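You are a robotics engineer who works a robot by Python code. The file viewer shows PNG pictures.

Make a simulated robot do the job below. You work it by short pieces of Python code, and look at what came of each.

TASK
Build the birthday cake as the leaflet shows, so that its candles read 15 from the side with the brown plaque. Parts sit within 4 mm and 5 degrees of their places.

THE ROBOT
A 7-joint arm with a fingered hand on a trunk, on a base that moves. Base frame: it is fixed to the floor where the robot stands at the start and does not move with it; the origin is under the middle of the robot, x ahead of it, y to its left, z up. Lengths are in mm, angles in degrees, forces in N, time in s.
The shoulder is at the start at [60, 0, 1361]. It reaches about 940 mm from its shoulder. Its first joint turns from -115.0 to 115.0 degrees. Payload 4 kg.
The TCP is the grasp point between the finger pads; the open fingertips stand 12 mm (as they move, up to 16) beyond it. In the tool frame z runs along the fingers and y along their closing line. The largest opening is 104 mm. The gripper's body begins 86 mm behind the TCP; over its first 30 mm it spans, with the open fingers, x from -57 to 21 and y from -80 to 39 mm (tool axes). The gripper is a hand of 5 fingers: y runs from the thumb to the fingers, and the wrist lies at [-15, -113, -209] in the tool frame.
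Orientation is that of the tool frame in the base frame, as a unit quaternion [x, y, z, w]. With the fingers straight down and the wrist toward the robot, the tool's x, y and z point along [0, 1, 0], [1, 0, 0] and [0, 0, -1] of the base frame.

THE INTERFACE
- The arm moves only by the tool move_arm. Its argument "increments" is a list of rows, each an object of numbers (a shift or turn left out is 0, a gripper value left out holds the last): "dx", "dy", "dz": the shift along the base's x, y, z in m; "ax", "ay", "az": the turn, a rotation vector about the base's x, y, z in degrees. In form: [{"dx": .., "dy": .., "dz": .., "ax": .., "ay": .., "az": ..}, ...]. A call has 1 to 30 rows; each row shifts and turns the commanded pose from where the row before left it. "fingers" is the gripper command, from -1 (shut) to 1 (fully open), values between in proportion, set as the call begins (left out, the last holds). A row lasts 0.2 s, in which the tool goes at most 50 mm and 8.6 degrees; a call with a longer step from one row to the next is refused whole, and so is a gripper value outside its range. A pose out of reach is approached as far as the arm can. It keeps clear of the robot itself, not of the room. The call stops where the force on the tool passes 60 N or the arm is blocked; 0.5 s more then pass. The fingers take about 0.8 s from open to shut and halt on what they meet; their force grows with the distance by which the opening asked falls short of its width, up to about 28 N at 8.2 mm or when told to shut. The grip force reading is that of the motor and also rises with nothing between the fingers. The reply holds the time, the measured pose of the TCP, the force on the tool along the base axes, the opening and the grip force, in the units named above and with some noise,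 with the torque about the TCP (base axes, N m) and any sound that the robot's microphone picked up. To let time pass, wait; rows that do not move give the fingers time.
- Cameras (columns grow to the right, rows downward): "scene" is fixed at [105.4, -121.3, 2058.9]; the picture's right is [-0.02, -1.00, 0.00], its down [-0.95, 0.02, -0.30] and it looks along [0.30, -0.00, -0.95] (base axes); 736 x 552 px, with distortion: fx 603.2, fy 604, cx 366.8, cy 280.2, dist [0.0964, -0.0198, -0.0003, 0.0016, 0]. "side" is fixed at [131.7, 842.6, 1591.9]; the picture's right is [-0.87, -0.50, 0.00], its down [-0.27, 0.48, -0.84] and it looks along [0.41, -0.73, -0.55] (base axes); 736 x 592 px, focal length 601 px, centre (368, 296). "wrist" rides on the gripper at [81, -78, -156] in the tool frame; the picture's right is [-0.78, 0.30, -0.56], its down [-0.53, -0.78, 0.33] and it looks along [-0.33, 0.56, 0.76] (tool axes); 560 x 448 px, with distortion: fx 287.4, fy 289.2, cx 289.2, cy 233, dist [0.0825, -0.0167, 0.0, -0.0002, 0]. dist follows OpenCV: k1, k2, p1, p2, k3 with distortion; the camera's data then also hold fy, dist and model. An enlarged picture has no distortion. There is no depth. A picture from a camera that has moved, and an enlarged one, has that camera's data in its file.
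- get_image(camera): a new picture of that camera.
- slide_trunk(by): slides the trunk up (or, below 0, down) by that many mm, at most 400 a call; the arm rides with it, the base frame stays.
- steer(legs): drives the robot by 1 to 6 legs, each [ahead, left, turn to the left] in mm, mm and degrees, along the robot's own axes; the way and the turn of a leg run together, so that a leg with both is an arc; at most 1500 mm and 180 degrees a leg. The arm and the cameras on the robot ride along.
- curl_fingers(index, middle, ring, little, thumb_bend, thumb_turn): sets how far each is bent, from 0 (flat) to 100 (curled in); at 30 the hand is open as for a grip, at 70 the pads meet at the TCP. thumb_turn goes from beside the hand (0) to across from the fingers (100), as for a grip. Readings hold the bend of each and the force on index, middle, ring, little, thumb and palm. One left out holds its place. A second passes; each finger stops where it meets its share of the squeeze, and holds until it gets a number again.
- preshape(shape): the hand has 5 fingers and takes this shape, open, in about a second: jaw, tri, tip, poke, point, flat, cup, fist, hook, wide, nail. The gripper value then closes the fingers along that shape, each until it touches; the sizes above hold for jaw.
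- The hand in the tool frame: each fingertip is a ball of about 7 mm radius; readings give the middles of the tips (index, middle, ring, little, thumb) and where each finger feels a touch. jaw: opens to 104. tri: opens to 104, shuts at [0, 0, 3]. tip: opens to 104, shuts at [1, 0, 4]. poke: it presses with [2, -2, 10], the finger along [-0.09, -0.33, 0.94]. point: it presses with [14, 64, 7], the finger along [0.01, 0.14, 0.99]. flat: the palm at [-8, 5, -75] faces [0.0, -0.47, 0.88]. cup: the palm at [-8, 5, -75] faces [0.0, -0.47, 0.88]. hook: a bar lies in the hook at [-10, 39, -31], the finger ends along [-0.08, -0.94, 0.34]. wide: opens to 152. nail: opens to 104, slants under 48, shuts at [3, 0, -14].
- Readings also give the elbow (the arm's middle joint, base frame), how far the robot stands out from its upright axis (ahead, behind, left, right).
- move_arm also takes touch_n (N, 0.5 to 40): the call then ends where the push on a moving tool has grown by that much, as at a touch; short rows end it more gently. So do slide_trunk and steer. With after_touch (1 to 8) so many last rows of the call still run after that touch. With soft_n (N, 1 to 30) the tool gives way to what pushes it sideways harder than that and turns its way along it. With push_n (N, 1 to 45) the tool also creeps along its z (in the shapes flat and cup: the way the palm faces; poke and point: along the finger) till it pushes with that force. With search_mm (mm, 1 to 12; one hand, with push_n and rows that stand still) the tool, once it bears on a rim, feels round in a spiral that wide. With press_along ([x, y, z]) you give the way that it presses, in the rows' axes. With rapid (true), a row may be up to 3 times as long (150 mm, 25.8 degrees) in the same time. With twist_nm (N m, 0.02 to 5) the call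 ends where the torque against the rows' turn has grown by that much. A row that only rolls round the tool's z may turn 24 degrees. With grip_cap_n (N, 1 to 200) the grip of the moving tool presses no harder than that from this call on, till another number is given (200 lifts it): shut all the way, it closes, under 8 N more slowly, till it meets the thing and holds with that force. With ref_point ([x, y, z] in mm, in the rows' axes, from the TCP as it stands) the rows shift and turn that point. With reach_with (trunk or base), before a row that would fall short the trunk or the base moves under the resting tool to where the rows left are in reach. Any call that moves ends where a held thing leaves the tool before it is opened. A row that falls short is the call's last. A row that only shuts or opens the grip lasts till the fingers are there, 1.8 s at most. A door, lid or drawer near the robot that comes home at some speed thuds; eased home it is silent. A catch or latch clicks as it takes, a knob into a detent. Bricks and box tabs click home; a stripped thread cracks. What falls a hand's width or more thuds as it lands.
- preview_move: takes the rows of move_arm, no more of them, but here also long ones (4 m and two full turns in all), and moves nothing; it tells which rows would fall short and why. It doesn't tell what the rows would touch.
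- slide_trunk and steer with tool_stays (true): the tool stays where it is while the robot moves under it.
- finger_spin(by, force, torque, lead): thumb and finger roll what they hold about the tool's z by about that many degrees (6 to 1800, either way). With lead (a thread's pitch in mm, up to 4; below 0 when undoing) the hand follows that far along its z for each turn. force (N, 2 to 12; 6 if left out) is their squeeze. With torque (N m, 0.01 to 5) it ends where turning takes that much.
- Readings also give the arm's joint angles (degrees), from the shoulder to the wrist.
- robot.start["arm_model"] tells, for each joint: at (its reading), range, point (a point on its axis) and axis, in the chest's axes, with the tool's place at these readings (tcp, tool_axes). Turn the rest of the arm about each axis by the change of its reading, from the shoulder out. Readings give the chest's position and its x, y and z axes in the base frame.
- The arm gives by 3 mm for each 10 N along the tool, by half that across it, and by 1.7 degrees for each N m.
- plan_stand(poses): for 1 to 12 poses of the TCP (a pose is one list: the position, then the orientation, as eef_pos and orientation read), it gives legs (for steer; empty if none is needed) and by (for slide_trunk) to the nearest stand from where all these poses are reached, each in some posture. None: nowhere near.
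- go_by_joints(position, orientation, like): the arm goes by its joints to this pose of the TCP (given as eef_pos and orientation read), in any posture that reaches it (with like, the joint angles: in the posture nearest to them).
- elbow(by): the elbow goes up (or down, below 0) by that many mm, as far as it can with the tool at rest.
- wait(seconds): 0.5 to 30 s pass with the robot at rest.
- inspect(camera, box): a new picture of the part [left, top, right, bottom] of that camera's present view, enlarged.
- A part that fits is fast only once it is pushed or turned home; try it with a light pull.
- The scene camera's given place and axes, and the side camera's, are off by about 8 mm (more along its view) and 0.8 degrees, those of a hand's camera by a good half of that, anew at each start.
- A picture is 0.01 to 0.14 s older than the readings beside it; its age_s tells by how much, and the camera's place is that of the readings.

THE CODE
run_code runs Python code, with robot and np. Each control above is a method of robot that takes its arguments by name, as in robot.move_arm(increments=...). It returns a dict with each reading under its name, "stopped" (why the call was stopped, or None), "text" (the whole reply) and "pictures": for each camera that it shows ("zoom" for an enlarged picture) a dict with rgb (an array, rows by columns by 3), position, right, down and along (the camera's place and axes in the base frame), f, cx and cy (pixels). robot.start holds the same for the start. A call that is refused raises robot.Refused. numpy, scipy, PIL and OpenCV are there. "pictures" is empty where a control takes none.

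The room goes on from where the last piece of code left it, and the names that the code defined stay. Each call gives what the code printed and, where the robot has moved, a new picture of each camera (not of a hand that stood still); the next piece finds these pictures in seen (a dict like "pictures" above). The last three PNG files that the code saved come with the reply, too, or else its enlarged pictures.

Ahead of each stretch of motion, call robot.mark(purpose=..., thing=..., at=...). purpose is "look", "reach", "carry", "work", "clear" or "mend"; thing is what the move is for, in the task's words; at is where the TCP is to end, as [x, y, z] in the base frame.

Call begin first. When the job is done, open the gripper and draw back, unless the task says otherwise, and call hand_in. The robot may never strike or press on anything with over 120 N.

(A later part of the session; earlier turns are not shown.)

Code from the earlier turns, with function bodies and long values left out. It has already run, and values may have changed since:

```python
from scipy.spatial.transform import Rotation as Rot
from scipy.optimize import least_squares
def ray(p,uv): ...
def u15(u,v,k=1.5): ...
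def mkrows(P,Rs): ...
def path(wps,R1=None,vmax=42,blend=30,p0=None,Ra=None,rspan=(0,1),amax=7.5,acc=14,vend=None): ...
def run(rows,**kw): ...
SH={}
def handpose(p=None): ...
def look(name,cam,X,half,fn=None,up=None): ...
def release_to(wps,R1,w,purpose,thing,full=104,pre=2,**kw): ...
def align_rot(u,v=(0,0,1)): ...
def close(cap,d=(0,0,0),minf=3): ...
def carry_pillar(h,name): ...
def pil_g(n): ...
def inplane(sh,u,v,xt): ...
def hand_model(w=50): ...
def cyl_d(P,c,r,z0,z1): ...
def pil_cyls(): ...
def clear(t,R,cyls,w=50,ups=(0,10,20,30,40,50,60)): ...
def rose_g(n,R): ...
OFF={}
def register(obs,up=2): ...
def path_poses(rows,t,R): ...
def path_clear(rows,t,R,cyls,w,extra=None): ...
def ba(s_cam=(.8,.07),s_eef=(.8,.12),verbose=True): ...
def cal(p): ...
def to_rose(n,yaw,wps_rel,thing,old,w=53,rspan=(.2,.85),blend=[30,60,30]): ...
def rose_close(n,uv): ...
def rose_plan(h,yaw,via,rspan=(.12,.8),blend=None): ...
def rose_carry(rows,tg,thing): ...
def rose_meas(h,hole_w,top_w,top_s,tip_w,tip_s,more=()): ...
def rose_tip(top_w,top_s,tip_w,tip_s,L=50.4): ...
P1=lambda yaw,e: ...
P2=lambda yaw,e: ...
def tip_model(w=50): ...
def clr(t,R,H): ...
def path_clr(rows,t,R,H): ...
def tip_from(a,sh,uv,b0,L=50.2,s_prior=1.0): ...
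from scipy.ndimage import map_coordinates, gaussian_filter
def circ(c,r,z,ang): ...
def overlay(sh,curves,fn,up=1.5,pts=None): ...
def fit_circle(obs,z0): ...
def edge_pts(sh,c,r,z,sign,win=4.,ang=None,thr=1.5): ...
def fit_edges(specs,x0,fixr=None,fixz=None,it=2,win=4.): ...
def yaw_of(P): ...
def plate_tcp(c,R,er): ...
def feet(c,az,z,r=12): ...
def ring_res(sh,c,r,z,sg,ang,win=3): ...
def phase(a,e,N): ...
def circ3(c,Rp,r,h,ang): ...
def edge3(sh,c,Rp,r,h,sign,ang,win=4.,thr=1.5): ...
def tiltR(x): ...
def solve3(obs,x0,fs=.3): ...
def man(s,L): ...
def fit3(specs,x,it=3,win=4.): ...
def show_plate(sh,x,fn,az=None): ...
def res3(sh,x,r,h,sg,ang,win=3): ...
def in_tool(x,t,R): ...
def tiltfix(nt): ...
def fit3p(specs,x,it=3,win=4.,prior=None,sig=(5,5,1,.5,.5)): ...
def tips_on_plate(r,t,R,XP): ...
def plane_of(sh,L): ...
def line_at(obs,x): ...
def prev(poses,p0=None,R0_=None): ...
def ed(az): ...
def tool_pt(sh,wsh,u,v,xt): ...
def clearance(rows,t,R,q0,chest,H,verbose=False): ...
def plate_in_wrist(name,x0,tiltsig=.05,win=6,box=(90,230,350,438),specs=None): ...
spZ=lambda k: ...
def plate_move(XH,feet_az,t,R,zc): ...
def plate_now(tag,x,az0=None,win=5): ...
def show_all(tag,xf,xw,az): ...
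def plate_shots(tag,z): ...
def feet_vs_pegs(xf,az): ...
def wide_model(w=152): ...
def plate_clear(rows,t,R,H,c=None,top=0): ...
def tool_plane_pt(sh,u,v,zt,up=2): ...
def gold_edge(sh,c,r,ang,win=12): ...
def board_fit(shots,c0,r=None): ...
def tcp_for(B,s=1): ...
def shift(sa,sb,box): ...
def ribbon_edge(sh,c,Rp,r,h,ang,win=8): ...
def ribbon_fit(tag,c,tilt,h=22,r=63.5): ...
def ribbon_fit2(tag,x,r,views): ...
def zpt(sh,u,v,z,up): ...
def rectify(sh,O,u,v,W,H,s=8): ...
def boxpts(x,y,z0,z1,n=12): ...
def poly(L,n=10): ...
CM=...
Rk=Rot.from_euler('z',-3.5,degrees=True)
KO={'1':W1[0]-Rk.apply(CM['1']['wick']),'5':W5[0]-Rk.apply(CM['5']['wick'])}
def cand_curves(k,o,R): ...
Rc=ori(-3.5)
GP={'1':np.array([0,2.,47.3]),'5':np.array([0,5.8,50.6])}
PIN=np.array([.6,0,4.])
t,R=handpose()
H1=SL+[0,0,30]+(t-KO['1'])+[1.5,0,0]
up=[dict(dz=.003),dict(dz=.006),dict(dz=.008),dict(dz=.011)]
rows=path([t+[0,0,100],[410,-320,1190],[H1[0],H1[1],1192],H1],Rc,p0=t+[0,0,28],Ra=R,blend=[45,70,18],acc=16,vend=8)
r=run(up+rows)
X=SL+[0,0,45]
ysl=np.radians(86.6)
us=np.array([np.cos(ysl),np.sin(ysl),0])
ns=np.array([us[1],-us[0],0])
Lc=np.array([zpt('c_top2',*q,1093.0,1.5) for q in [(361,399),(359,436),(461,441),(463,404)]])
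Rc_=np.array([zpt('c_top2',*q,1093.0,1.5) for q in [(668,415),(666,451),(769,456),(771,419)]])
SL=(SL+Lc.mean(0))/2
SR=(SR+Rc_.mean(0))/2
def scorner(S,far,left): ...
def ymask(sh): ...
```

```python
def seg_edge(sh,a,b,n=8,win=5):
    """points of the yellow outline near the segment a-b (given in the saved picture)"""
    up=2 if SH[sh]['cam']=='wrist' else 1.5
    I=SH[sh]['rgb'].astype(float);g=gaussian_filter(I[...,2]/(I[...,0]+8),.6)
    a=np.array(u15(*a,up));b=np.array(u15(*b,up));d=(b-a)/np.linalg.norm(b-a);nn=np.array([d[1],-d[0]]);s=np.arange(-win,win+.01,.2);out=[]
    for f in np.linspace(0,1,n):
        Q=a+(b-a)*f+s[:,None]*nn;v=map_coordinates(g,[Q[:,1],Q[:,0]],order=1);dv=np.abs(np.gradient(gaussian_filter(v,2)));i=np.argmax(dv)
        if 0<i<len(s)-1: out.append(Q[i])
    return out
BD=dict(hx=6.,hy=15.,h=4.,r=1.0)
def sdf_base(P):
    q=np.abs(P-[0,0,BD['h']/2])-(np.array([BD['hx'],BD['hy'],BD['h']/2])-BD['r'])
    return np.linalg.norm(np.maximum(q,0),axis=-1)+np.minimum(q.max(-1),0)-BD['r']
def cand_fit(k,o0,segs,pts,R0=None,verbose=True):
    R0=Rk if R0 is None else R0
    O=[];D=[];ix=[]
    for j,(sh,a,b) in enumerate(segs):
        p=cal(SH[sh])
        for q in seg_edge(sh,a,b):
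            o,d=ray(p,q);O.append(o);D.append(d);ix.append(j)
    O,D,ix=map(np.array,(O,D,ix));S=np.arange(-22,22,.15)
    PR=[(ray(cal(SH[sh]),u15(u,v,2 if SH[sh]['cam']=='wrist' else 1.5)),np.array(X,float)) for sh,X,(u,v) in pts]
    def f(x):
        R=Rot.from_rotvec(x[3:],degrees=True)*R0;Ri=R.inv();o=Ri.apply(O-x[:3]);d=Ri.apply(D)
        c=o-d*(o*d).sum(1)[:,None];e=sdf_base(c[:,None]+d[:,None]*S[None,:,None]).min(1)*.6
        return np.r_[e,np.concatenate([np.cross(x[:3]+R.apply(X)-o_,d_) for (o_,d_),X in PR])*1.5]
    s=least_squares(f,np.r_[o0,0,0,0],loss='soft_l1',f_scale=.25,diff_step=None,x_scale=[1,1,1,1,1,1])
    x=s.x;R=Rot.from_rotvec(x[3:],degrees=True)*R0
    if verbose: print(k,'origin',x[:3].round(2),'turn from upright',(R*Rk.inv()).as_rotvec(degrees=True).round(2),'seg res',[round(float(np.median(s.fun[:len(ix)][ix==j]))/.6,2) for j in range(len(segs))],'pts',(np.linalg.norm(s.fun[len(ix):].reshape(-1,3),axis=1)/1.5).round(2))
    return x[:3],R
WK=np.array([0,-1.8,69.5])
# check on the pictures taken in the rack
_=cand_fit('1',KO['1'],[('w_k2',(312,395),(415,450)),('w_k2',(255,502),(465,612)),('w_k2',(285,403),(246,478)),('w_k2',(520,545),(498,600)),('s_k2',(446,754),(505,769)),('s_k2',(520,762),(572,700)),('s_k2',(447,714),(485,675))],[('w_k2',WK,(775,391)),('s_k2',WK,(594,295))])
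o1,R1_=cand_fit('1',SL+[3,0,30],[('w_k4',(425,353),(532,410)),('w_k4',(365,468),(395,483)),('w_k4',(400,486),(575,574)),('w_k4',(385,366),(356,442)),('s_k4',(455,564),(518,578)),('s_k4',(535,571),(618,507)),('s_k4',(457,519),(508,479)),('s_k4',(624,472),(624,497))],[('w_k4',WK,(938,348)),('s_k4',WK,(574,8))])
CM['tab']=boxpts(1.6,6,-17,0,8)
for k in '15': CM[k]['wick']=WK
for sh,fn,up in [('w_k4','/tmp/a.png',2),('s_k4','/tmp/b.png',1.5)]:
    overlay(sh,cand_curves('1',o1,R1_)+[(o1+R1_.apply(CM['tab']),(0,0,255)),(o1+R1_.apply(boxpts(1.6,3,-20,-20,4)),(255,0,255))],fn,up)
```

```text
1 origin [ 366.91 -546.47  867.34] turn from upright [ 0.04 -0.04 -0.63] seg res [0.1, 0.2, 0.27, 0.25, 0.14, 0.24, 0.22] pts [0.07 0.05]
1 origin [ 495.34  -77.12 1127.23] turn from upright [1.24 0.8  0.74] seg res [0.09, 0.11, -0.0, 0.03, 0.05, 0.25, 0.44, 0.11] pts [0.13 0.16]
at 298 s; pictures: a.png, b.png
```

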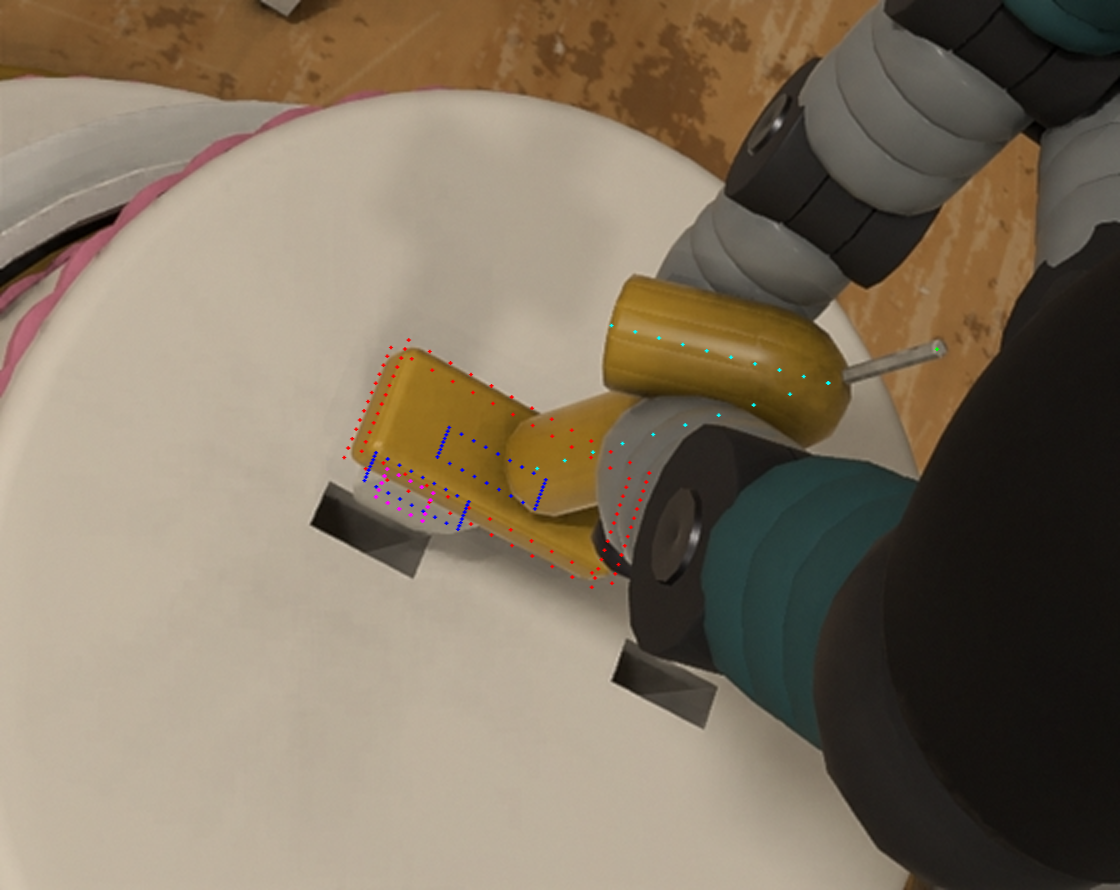

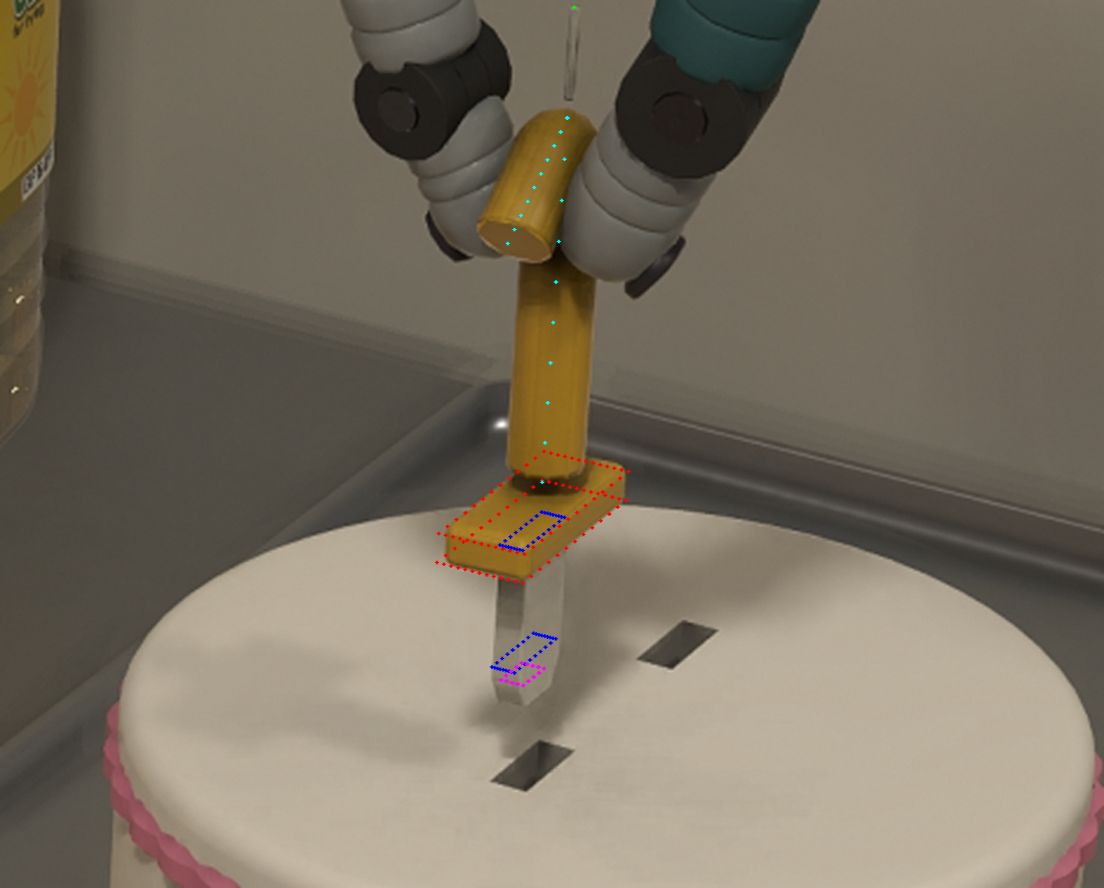

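```python
Rslot=Rot.from_euler('z',-3.25,degrees=True)
def hand_for(o,Ro,wsh,o_t,R_t):
    t,R=handpose(SH[wsh]);d=R_t*Ro.inv();return t,R,o_t+d.apply(t-o),d*R
t,R,t1,R1=hand_for(o1,R1_,'w_k4',SL+[0,0,24.5],Rslot)
print(t,t1)
r=run(mkrows(np.array([t,t+(t1-t)*[.6,.6,.35],t+(t1-t)*[1,1,.8],t1]),[R,Rot.from_rotvec((R1*R.inv()).as_rotvec()*.6)*R,R1,R1]))
look('w_k5','wrist',SL+[0,0,40],55,'/tmp/a.png')
look('s_k5','side',SL+[0,0,42],72,'/tmp/b.png');
```

```text
[ 497.8   -76.63 1173.44] [ 495.85  -78.24 1163.74]
t 299.2 pos [494.4, -79.3, 1163.9] rpy [-1.43 -0.86 -3.8 ] F [0.1, 0.2, 0.5] T [-0.01, 0.0, -0.04] w 5.4 gf 8.6 ff [8.0, 0.1, 0.1, 0.1, 7.5, 0.0] STOP None
    ['touch: [[0.1, 2.2, 3.2], -, -, -, [-1.3, -5.7, 2.8]]', "joints allow a turn about the tool's z of: [30.0, -340.0]"]
at 299 s; pictures: scene, wrist, side, a.png, b.png
```

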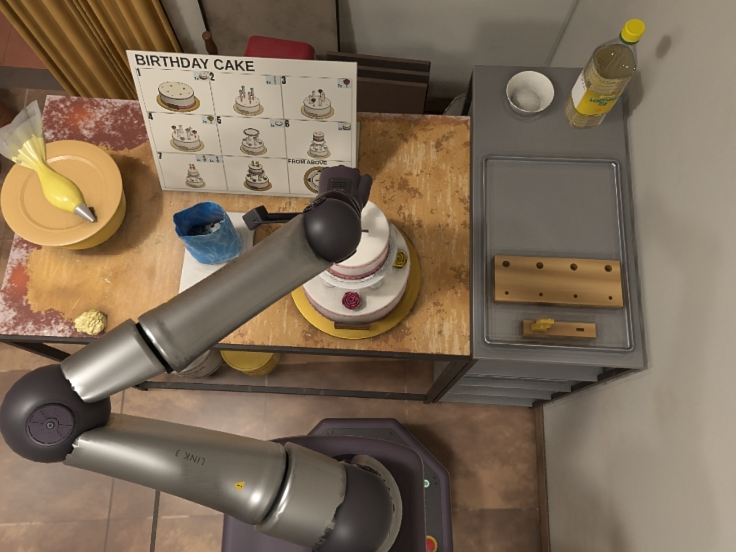

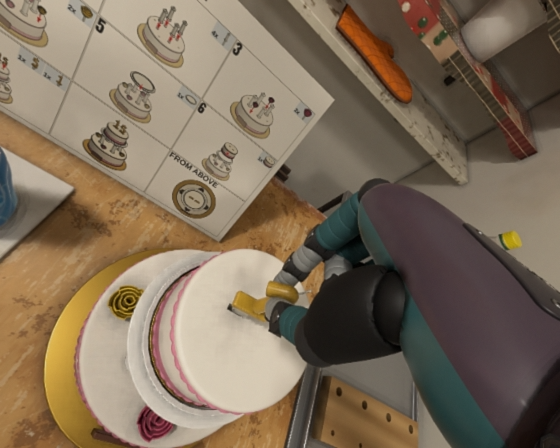

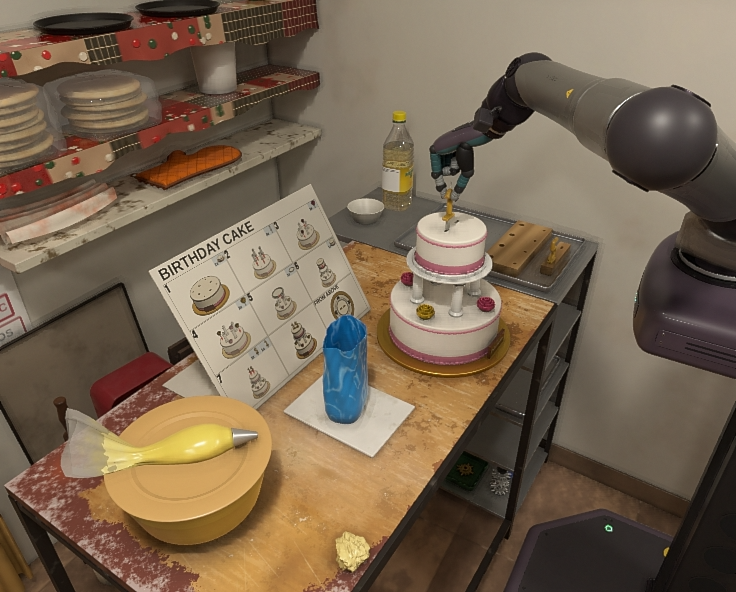

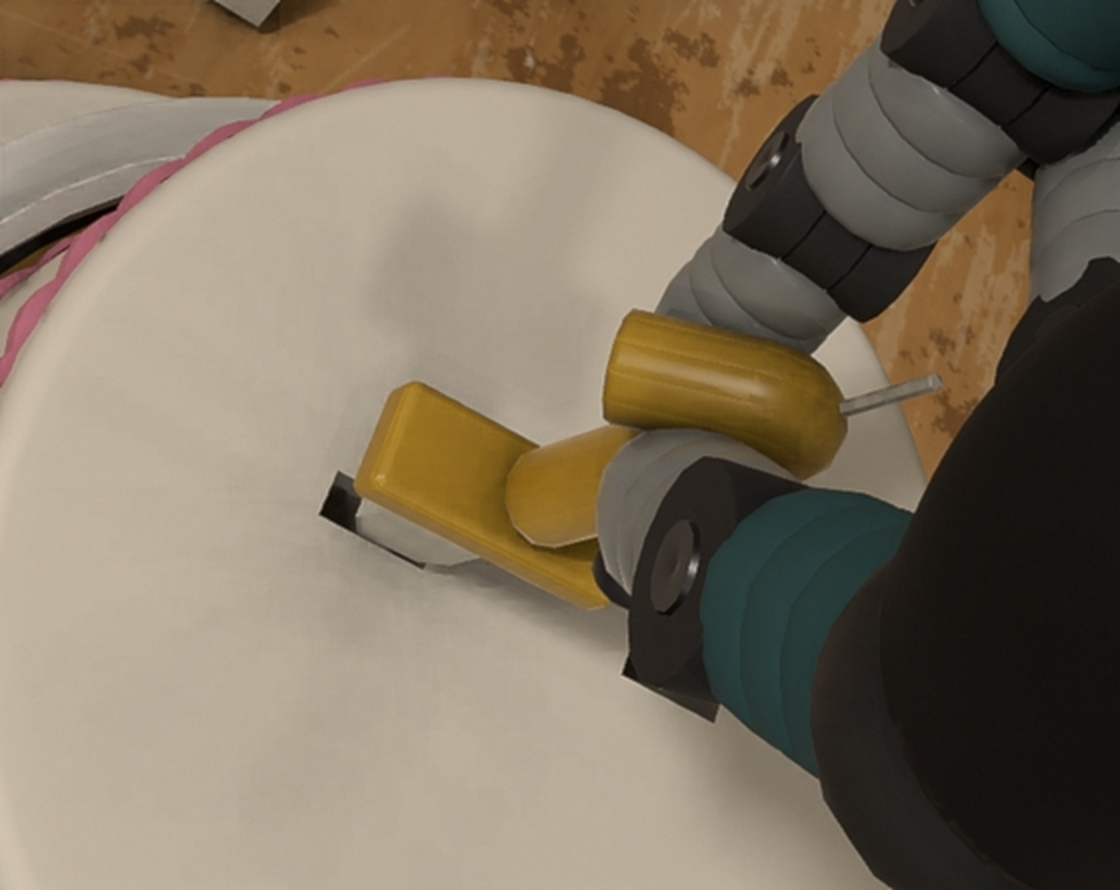

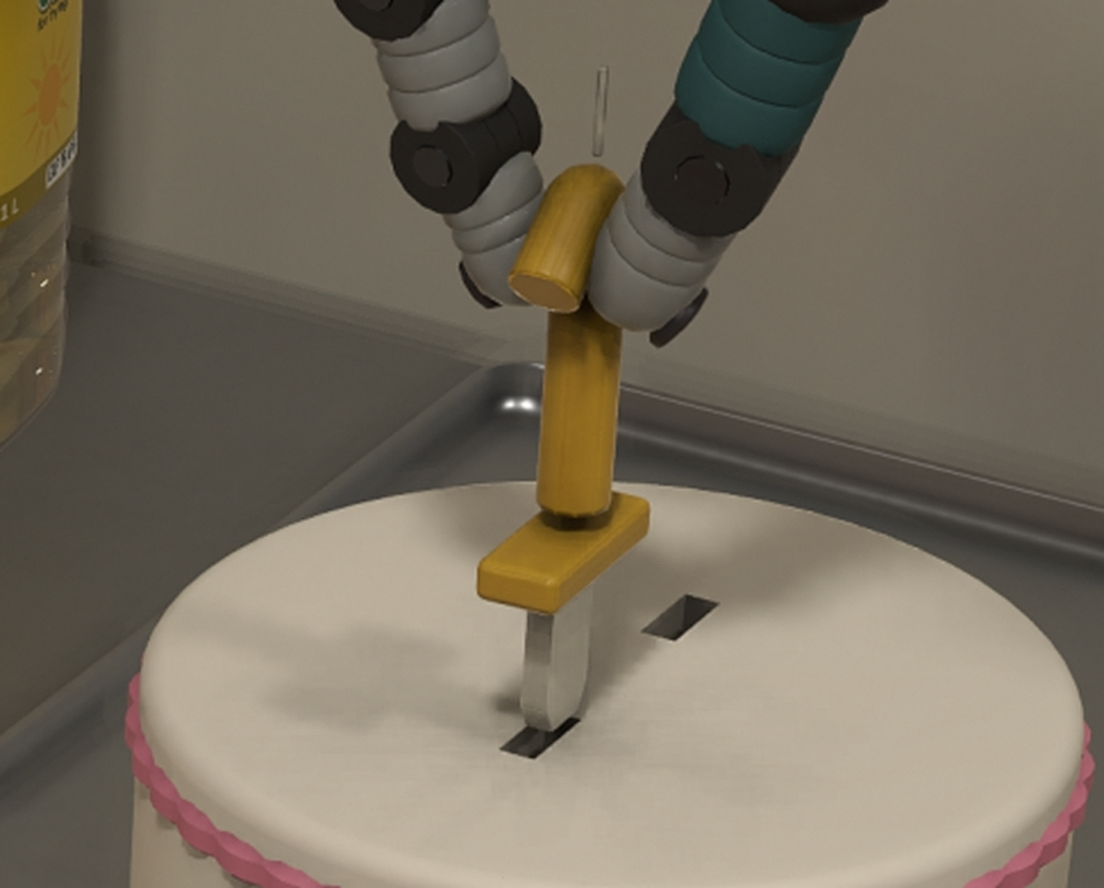

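```python
register([('w_k5',scorner(SL,1,1),(338,472)),('w_k5',scorner(SL,-1,1),(319,514)),('w_k5',scorner(SR,-1,1),(622,674)),('w_k5',scorner(SR,-1,-1),(715,721))])
o1,R1_=cand_fit('1',SL+[0,0,25],[('w_k5',(428,387),(532,443)),('w_k5',(368,501),(398,516)),('w_k5',(400,518),(578,606)),('w_k5',(387,399),(358,474)),('s_k5',(485,599),(546,612)),('s_k5',(562,605),(644,538)),('s_k5',(487,554),(536,517)),('s_k5',(649,506),(649,528))],[('w_k5',WK,(934,382)),('s_k5',WK,(602,68))])
CM['tab']=np.vstack([boxpts(1.8,6,-19,0,8),boxpts(1.8,3,-22,-22,4)])
tip=o1+R1_.apply([0,0,-22]);print('tip - slot',tip-SL)
for sh,fn,up in [('w_k5','/tmp/a.png',2),('s_k5','/tmp/b.png',1.5)]:
    overlay(sh,cand_curves('1',o1,R1_)+[(o1+R1_.apply(CM['tab']),(0,0,255)),(SL+Rslot.apply(boxpts(2.6,7,0,0,6)),(0,255,0))],fn,up)
```

```text
hand shift [1.29 0.23 0.22] prior [ 0.39 -0.06 -0.24] res [np.float64(0.18), np.float64(0.04), np.float64(0.04), np.float64(0.18)]
1 origin [ 493.19  -80.69 1117.96] turn from upright [0.11 0.18 0.98] seg res [0.08, 0.12, 0.1, 0.0, 0.06, 0.17, 0.44, -0.01] pts [0.08 0.14]
tip - slot [-0.91 -0.94  2.94]
at 299 s; pictures: a.png, b.png
```

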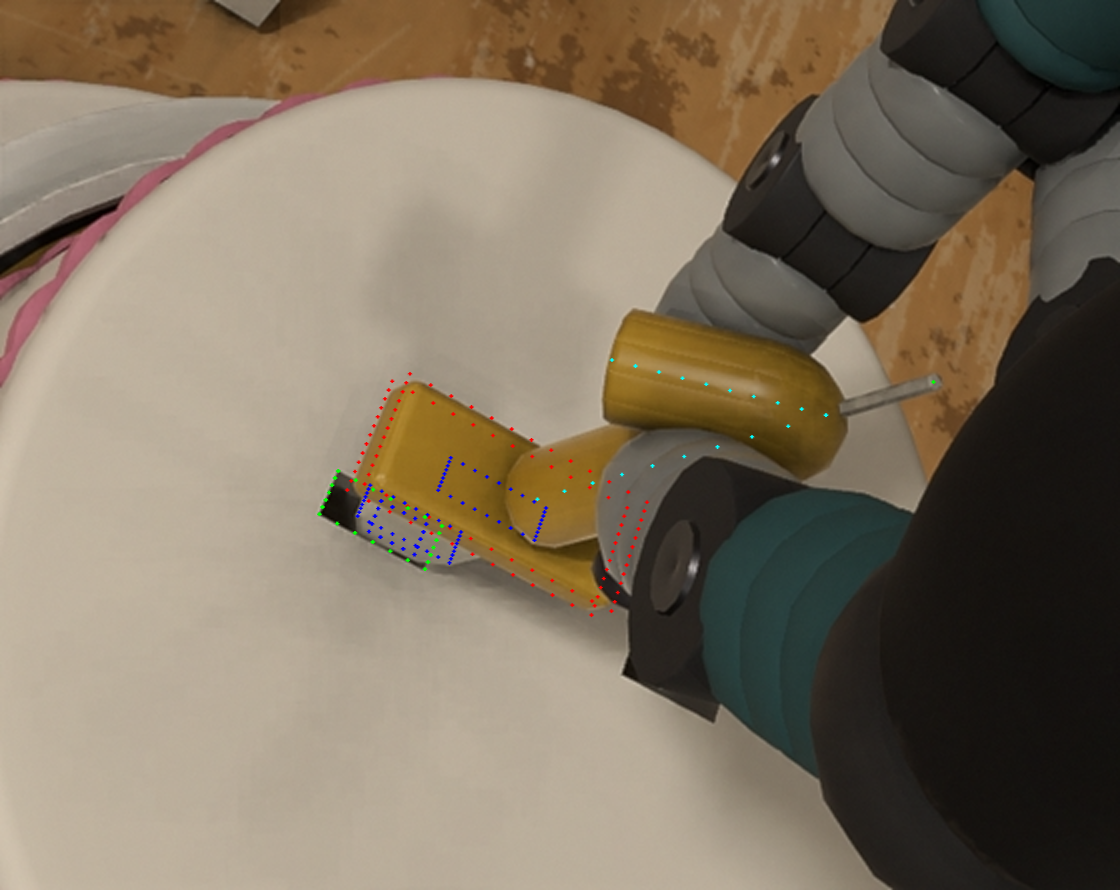

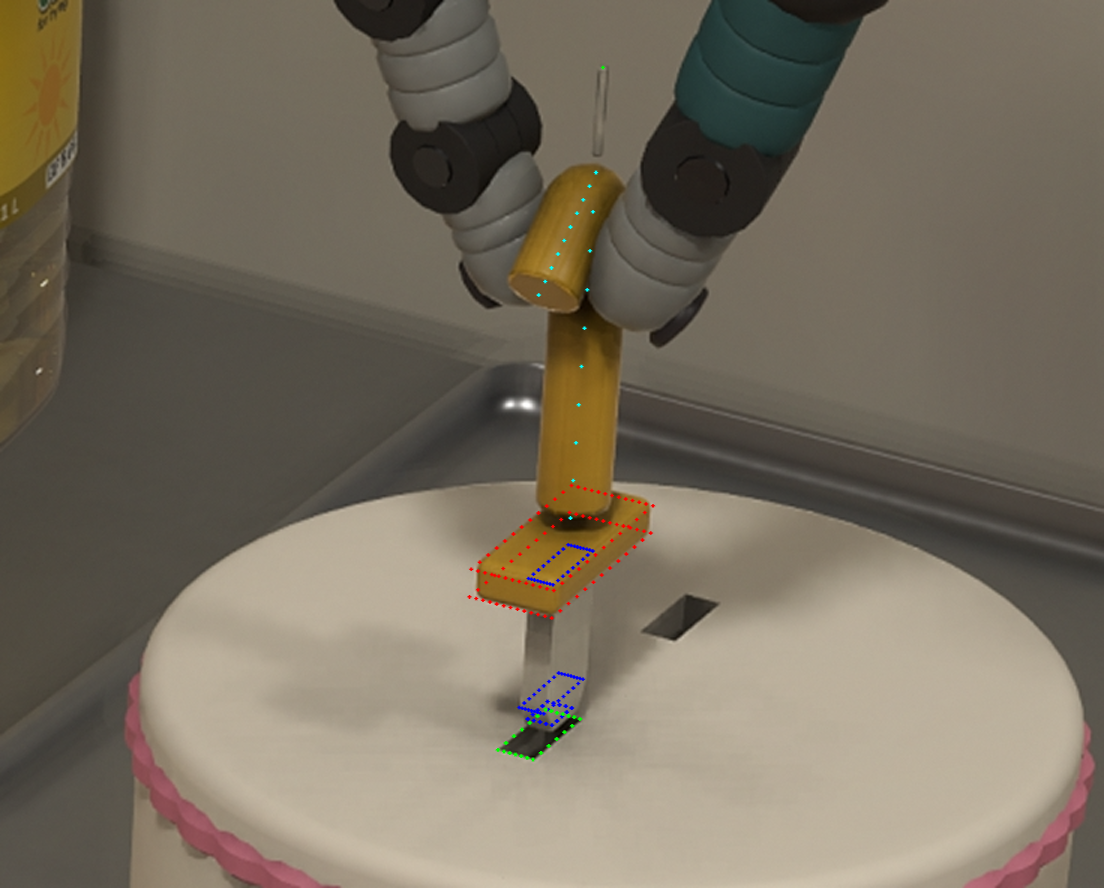

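```python
rows=[dict(dx=.0013,dy=.0009,az=-.6),dict(dz=-.0005),dict(dz=-.002),dict(dz=-.0025),dict(dz=-.0025)]
r=run(rows,touch_n=3)
look('w_k6','wrist',SL+[0,0,36],55,'/tmp/a.png')
look('s_k6','side',SL+[0,0,38],72,'/tmp/b.png');
```

```text
t 300.7 pos [495.6, -79.1, 1155.7] rpy [-1.35 -0.78 -4.29] F [-0.1, 0.9, -0.8] T [0.02, 0.01, 0.01] w 4.7 gf 9.2 ff [7.9, 0.0, 0.0, 0.0, 7.3, 0.0] STOP None
    ['touch: [[-0.1, 3.7, 1.7], -, -, -, [-0.5, -6.3, 2.2]]', "joints allow a turn about the tool's z of: [30.0, -340.0]"]
at 301 s; pictures: scene, wrist, side, a.png, b.png
```

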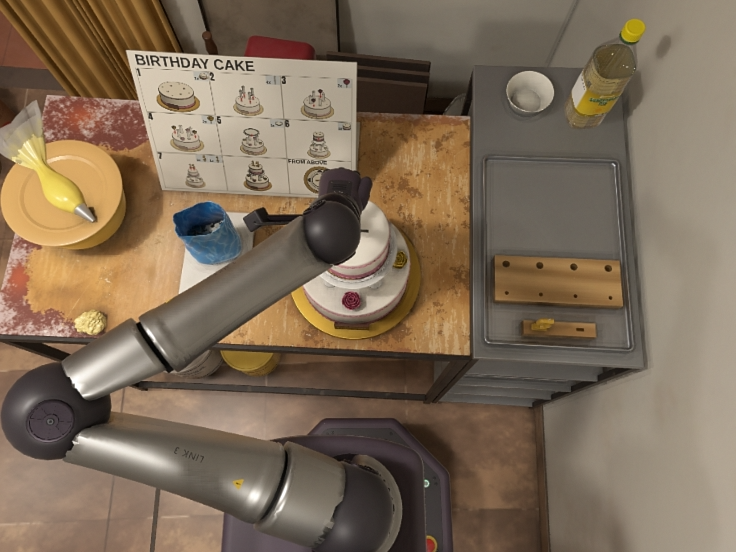

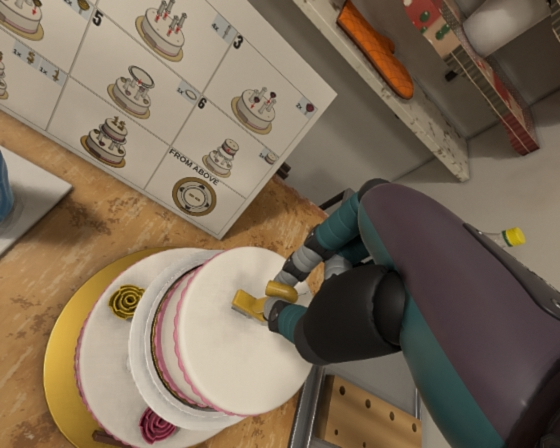

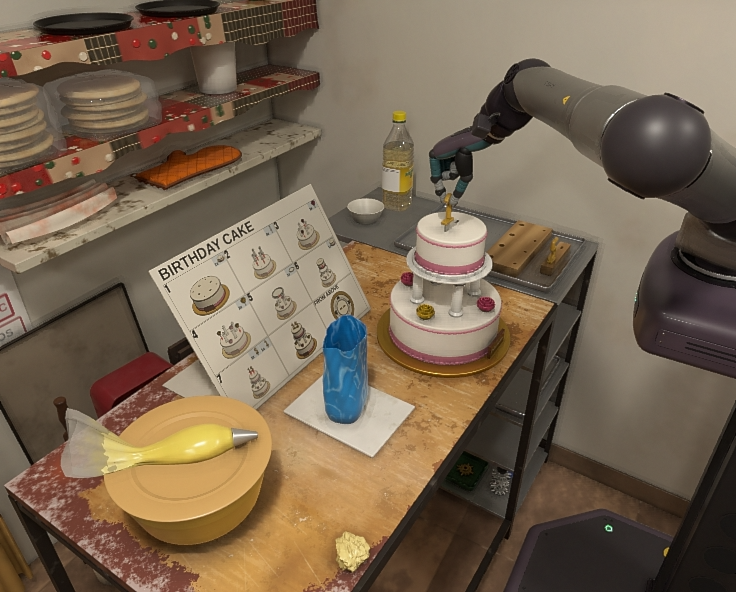

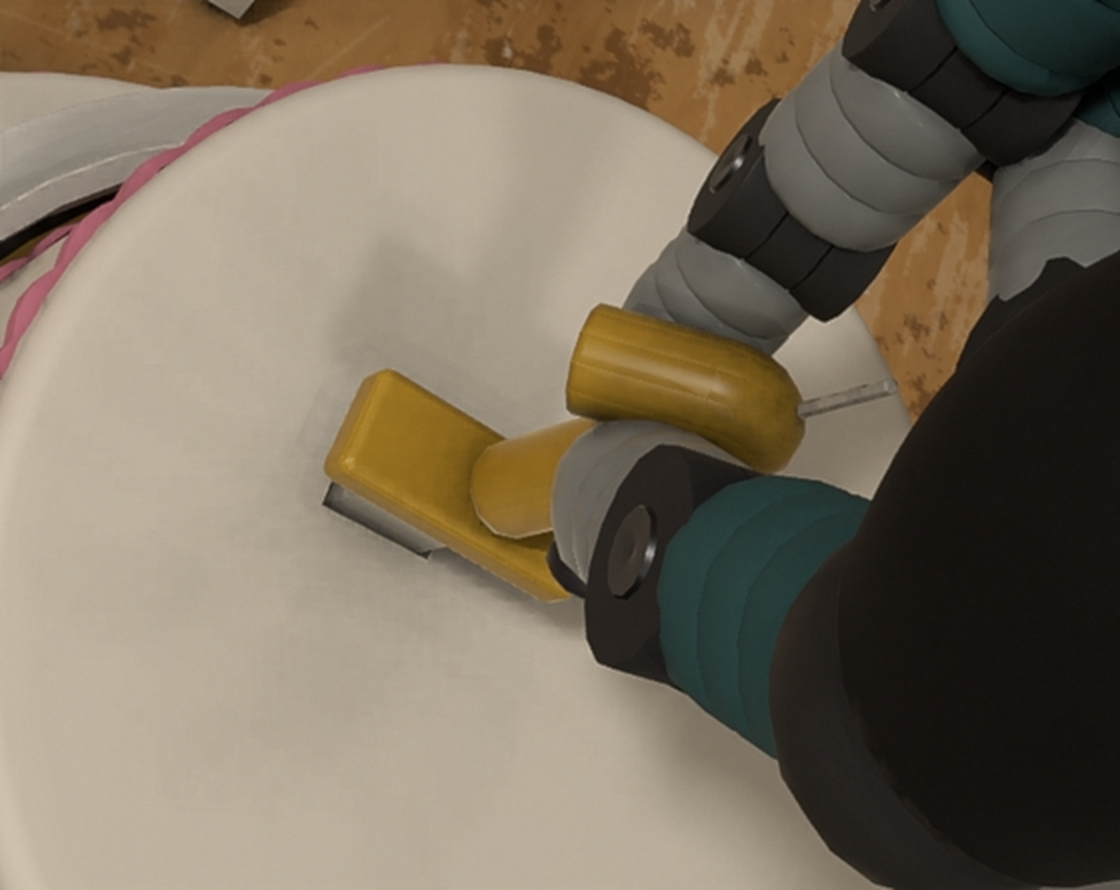

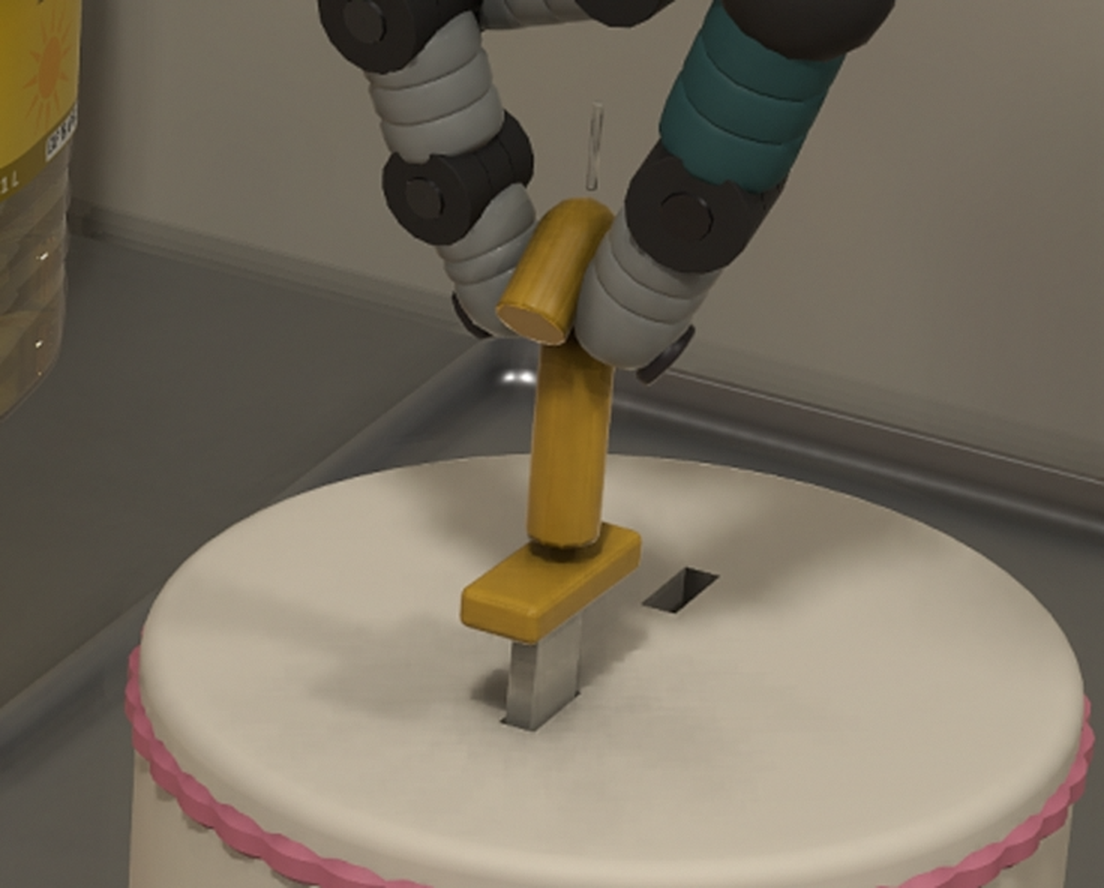

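```python
register([('w_k6',scorner(SL,-1,1),(322,503)),('w_k6',scorner(SL,-1,-1),(428,558))])
o1,R1_=cand_fit('1',SL+[0,0,17],[('w_k6',(400,376),(497,434)),('w_k6',(336,482),(366,499)),('w_k6',(370,501),(535,597)),('w_k6',(361,385),(328,455)),('s_k6',(468,628),(526,642)),('s_k6',(543,636),(635,569)),('s_k6',(470,584),(525,546)),('s_k6',(640,541),(640,561))],[('w_k6',WK,(888,386)),('s_k6',WK,(597,104))])
print(o1-SL)
t,R,t1,R1=hand_for(o1,R1_,'w_k6',SL+[0,0,0],Rslot)
print(t1-t,(R1*R.inv()).as_rotvec(degrees=True))
```

```text
hand shift [ 0.41 -0.68  0.6 ] prior [ 0.21 -0.27  0.36] res [np.float64(0.0), np.float64(0.04)]
1 origin [ 494.09  -80.08 1109.65] turn from upright [-0.09 -0.81 -2.11] seg res [0.02, 0.1, 0.13, -0.05, 0.03, 0.16, 0.5, -0.07] pts [0.09 0.17]
[ 0.05 -0.38 16.63]
[  0.56   0.38 -16.66] [0.09 0.81 2.36]
at 301 s; pictures: none, as the robot has not moved
```

```python
rows=[dict(dx=.0003,dy=.0002,dz=-.004,ay=.4,az=.9),dict(dx=.0003,dy=.0002,dz=-.0045,ay=.4,az=.9),dict(dz=-.004),dict(dz=-.0025),dict(dz=-.0016),dict(dz=-.0012),dict(dz=-.001)]
r=run(rows,touch_n=3)
look('w_k7','wrist',SL+[0,0,28],55,'/tmp/a.png')
look('s_k7','side',SL+[0,0,32],72,'/tmp/b.png');
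```

```text
t 302.3 pos [496.7, -77.2, 1139.7] rpy [-1.69 -0.29 -2.91] F [-0.4, 0.0, 2.8] T [0.0, 0.0, 0.0] w 5.6 gf 9.3 ff [7.9, 0.0, 0.0, 0.1, 8.1, 0.0] STOP None
    ['touch: [[-0.2, 3.0, 3.5], -, -, -, [-0.8, -6.4, 2.0]]', "joints allow a turn about the tool's z of: [30.0, -340.0]"]
at 302 s; pictures: scene, wrist, side, a.png, b.png
```

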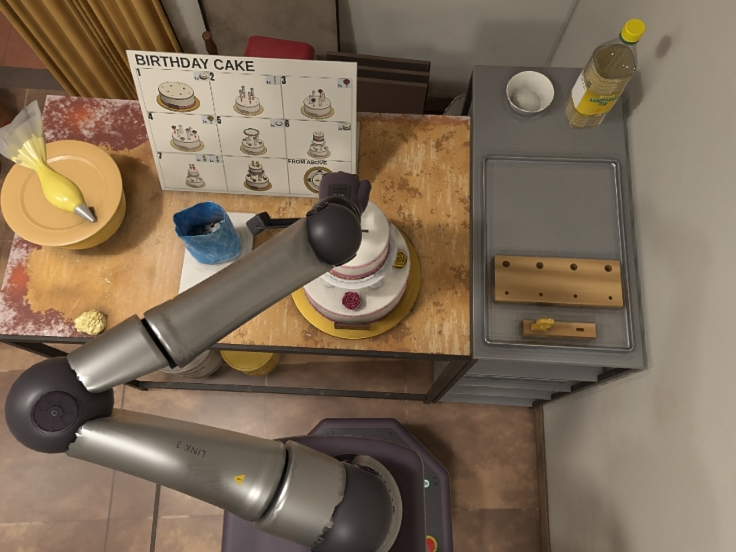

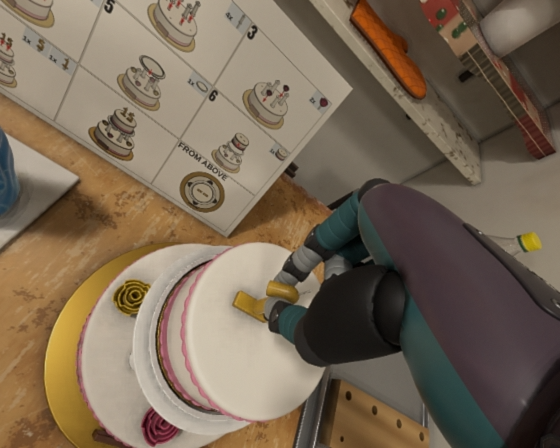

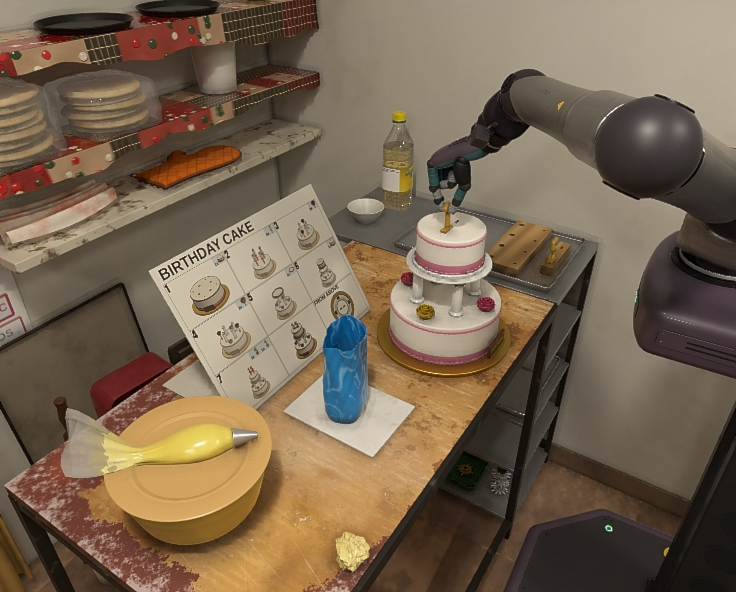

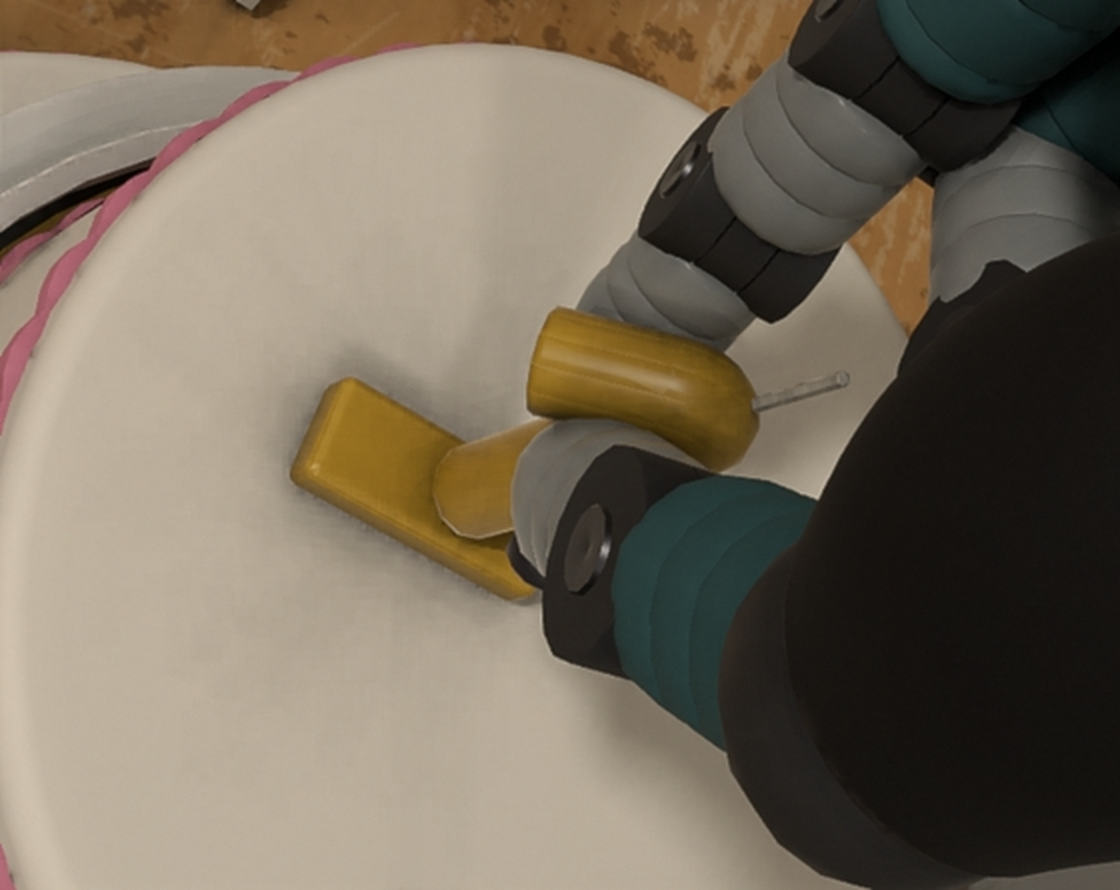

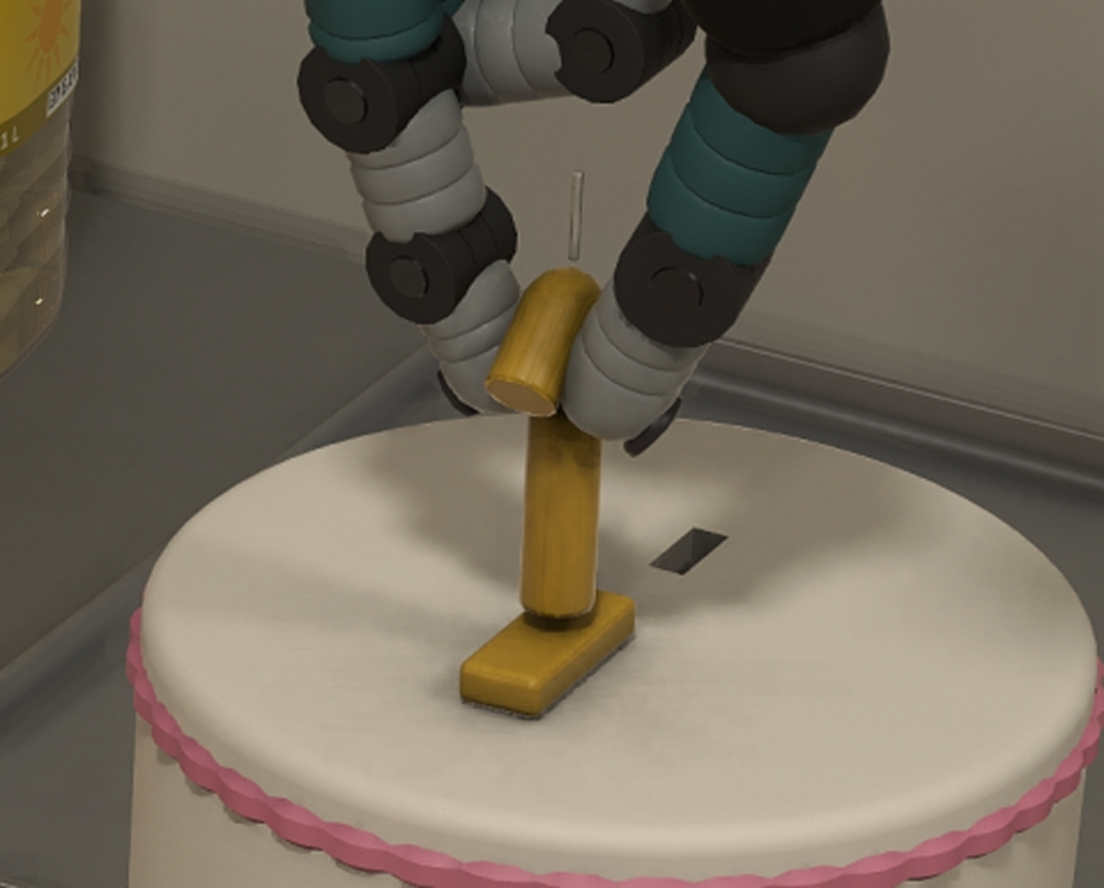

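```python
OFF[SH['w_k7']['state']['time']]=np.array([.6,-.2,.3])
o1,R1_=cand_fit('1',SL+[0,0,0],[('w_k7',(362,384),(458,439)),('w_k7',(301,489),(331,506)),('w_k7',(335,508),(502,597)),('w_k7',(325,392),(294,461)),('s_k7',(468,702),(528,714)),('s_k7',(547,708),(630,638)),('s_k7',(470,657),(519,618)),('s_k7',(635,608),(635,629))],[('w_k7',WK,(842,379)),('s_k7',WK,(578,173))])
print(o1-SL)
for k in KO: KO[k][2]=867.4
G5=KO['5']+Rk.apply(GP['5'])-Rc.apply(PIN+[0,-1.5,0]);print(G5)
```

```text
1 origin [ 494.19  -79.21 1093.87] turn from upright [-0.26  0.93 -0.33] seg res [0.13, 0.1, 0.05, 0.01, -0.01, 0.25, 0.28, 0.03] pts [0.15 0.13]
[0.15 0.5  0.85]
[ 373.65 -461.15  922.  ]
at 302 s; pictures: none, as the robot has not moved
```

```python
GP['5']=np.array([0,7.0,53.0])
G5=KO['5']+Rk.apply(GP['5'])-Rc.apply(PIN+[.4,-1.2,-.5]);print(G5)
t,R=handpose()
wps=[t+[0,0,50],[420,-300,1180],G5+[0,0,95],G5]
r=release_to(wps,Rc,34,'reach','candle 5',old='candle 1',blend=[20,70,50],vend=7,pre=2)
print(r['fingertips'],r['elbow'])
look('w_k8','wrist',KO['5']+[0,0,42],52,'/tmp/a.png')
look('s_k8','side',KO['5']+[0,0,45],80,'/tmp/b.png')
look('c_k8','scene',SL+[0,-20,20],60,'/tmp/c.png');
```

```text
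[ 373.4  -460.33  923.9 ]
t 304.1 pos [497.5, -77.3, 1138.4] rpy [-1.69 -0.29 -2.91] F [-0.8, -0.8, 0.0] T [0.02, -0.02, 0.0] w 35.4 gf 0.0 ff [0.0, 0.1, 0.1, 0.1, 0.0, 0.0] STOP None
    ['mean force: [-0.23, 0.11, 0.75]', "joints allow a turn about the tool's z of: [30.0, -340.0]"]
t 309.1 pos [372.0, -461.1, 922.2] rpy [ 0.48  0.34 -3.08] F [0.2, 0.1, -0.3] T [-0.01, -0.01, 0.01] w 35.4 gf 0.0 ff [0.0, 0.1, 0.0, 0.0, 0.1, 0.0] STOP None
    ["joints allow a turn about the tool's z of: [240.0, -290.0]"]
[[0.1, 24.2, 4.3], [-9.0, -3.8, -47.6], [-24.3, -6.9, -55.8], [-35.6, -8.3, -61.8], [-0.1, -24.6, 3.5]] [375.0, -207.6, 1329.7]
at 309 s; pictures: scene, wrist, side, a.png, b.png, c.png
```

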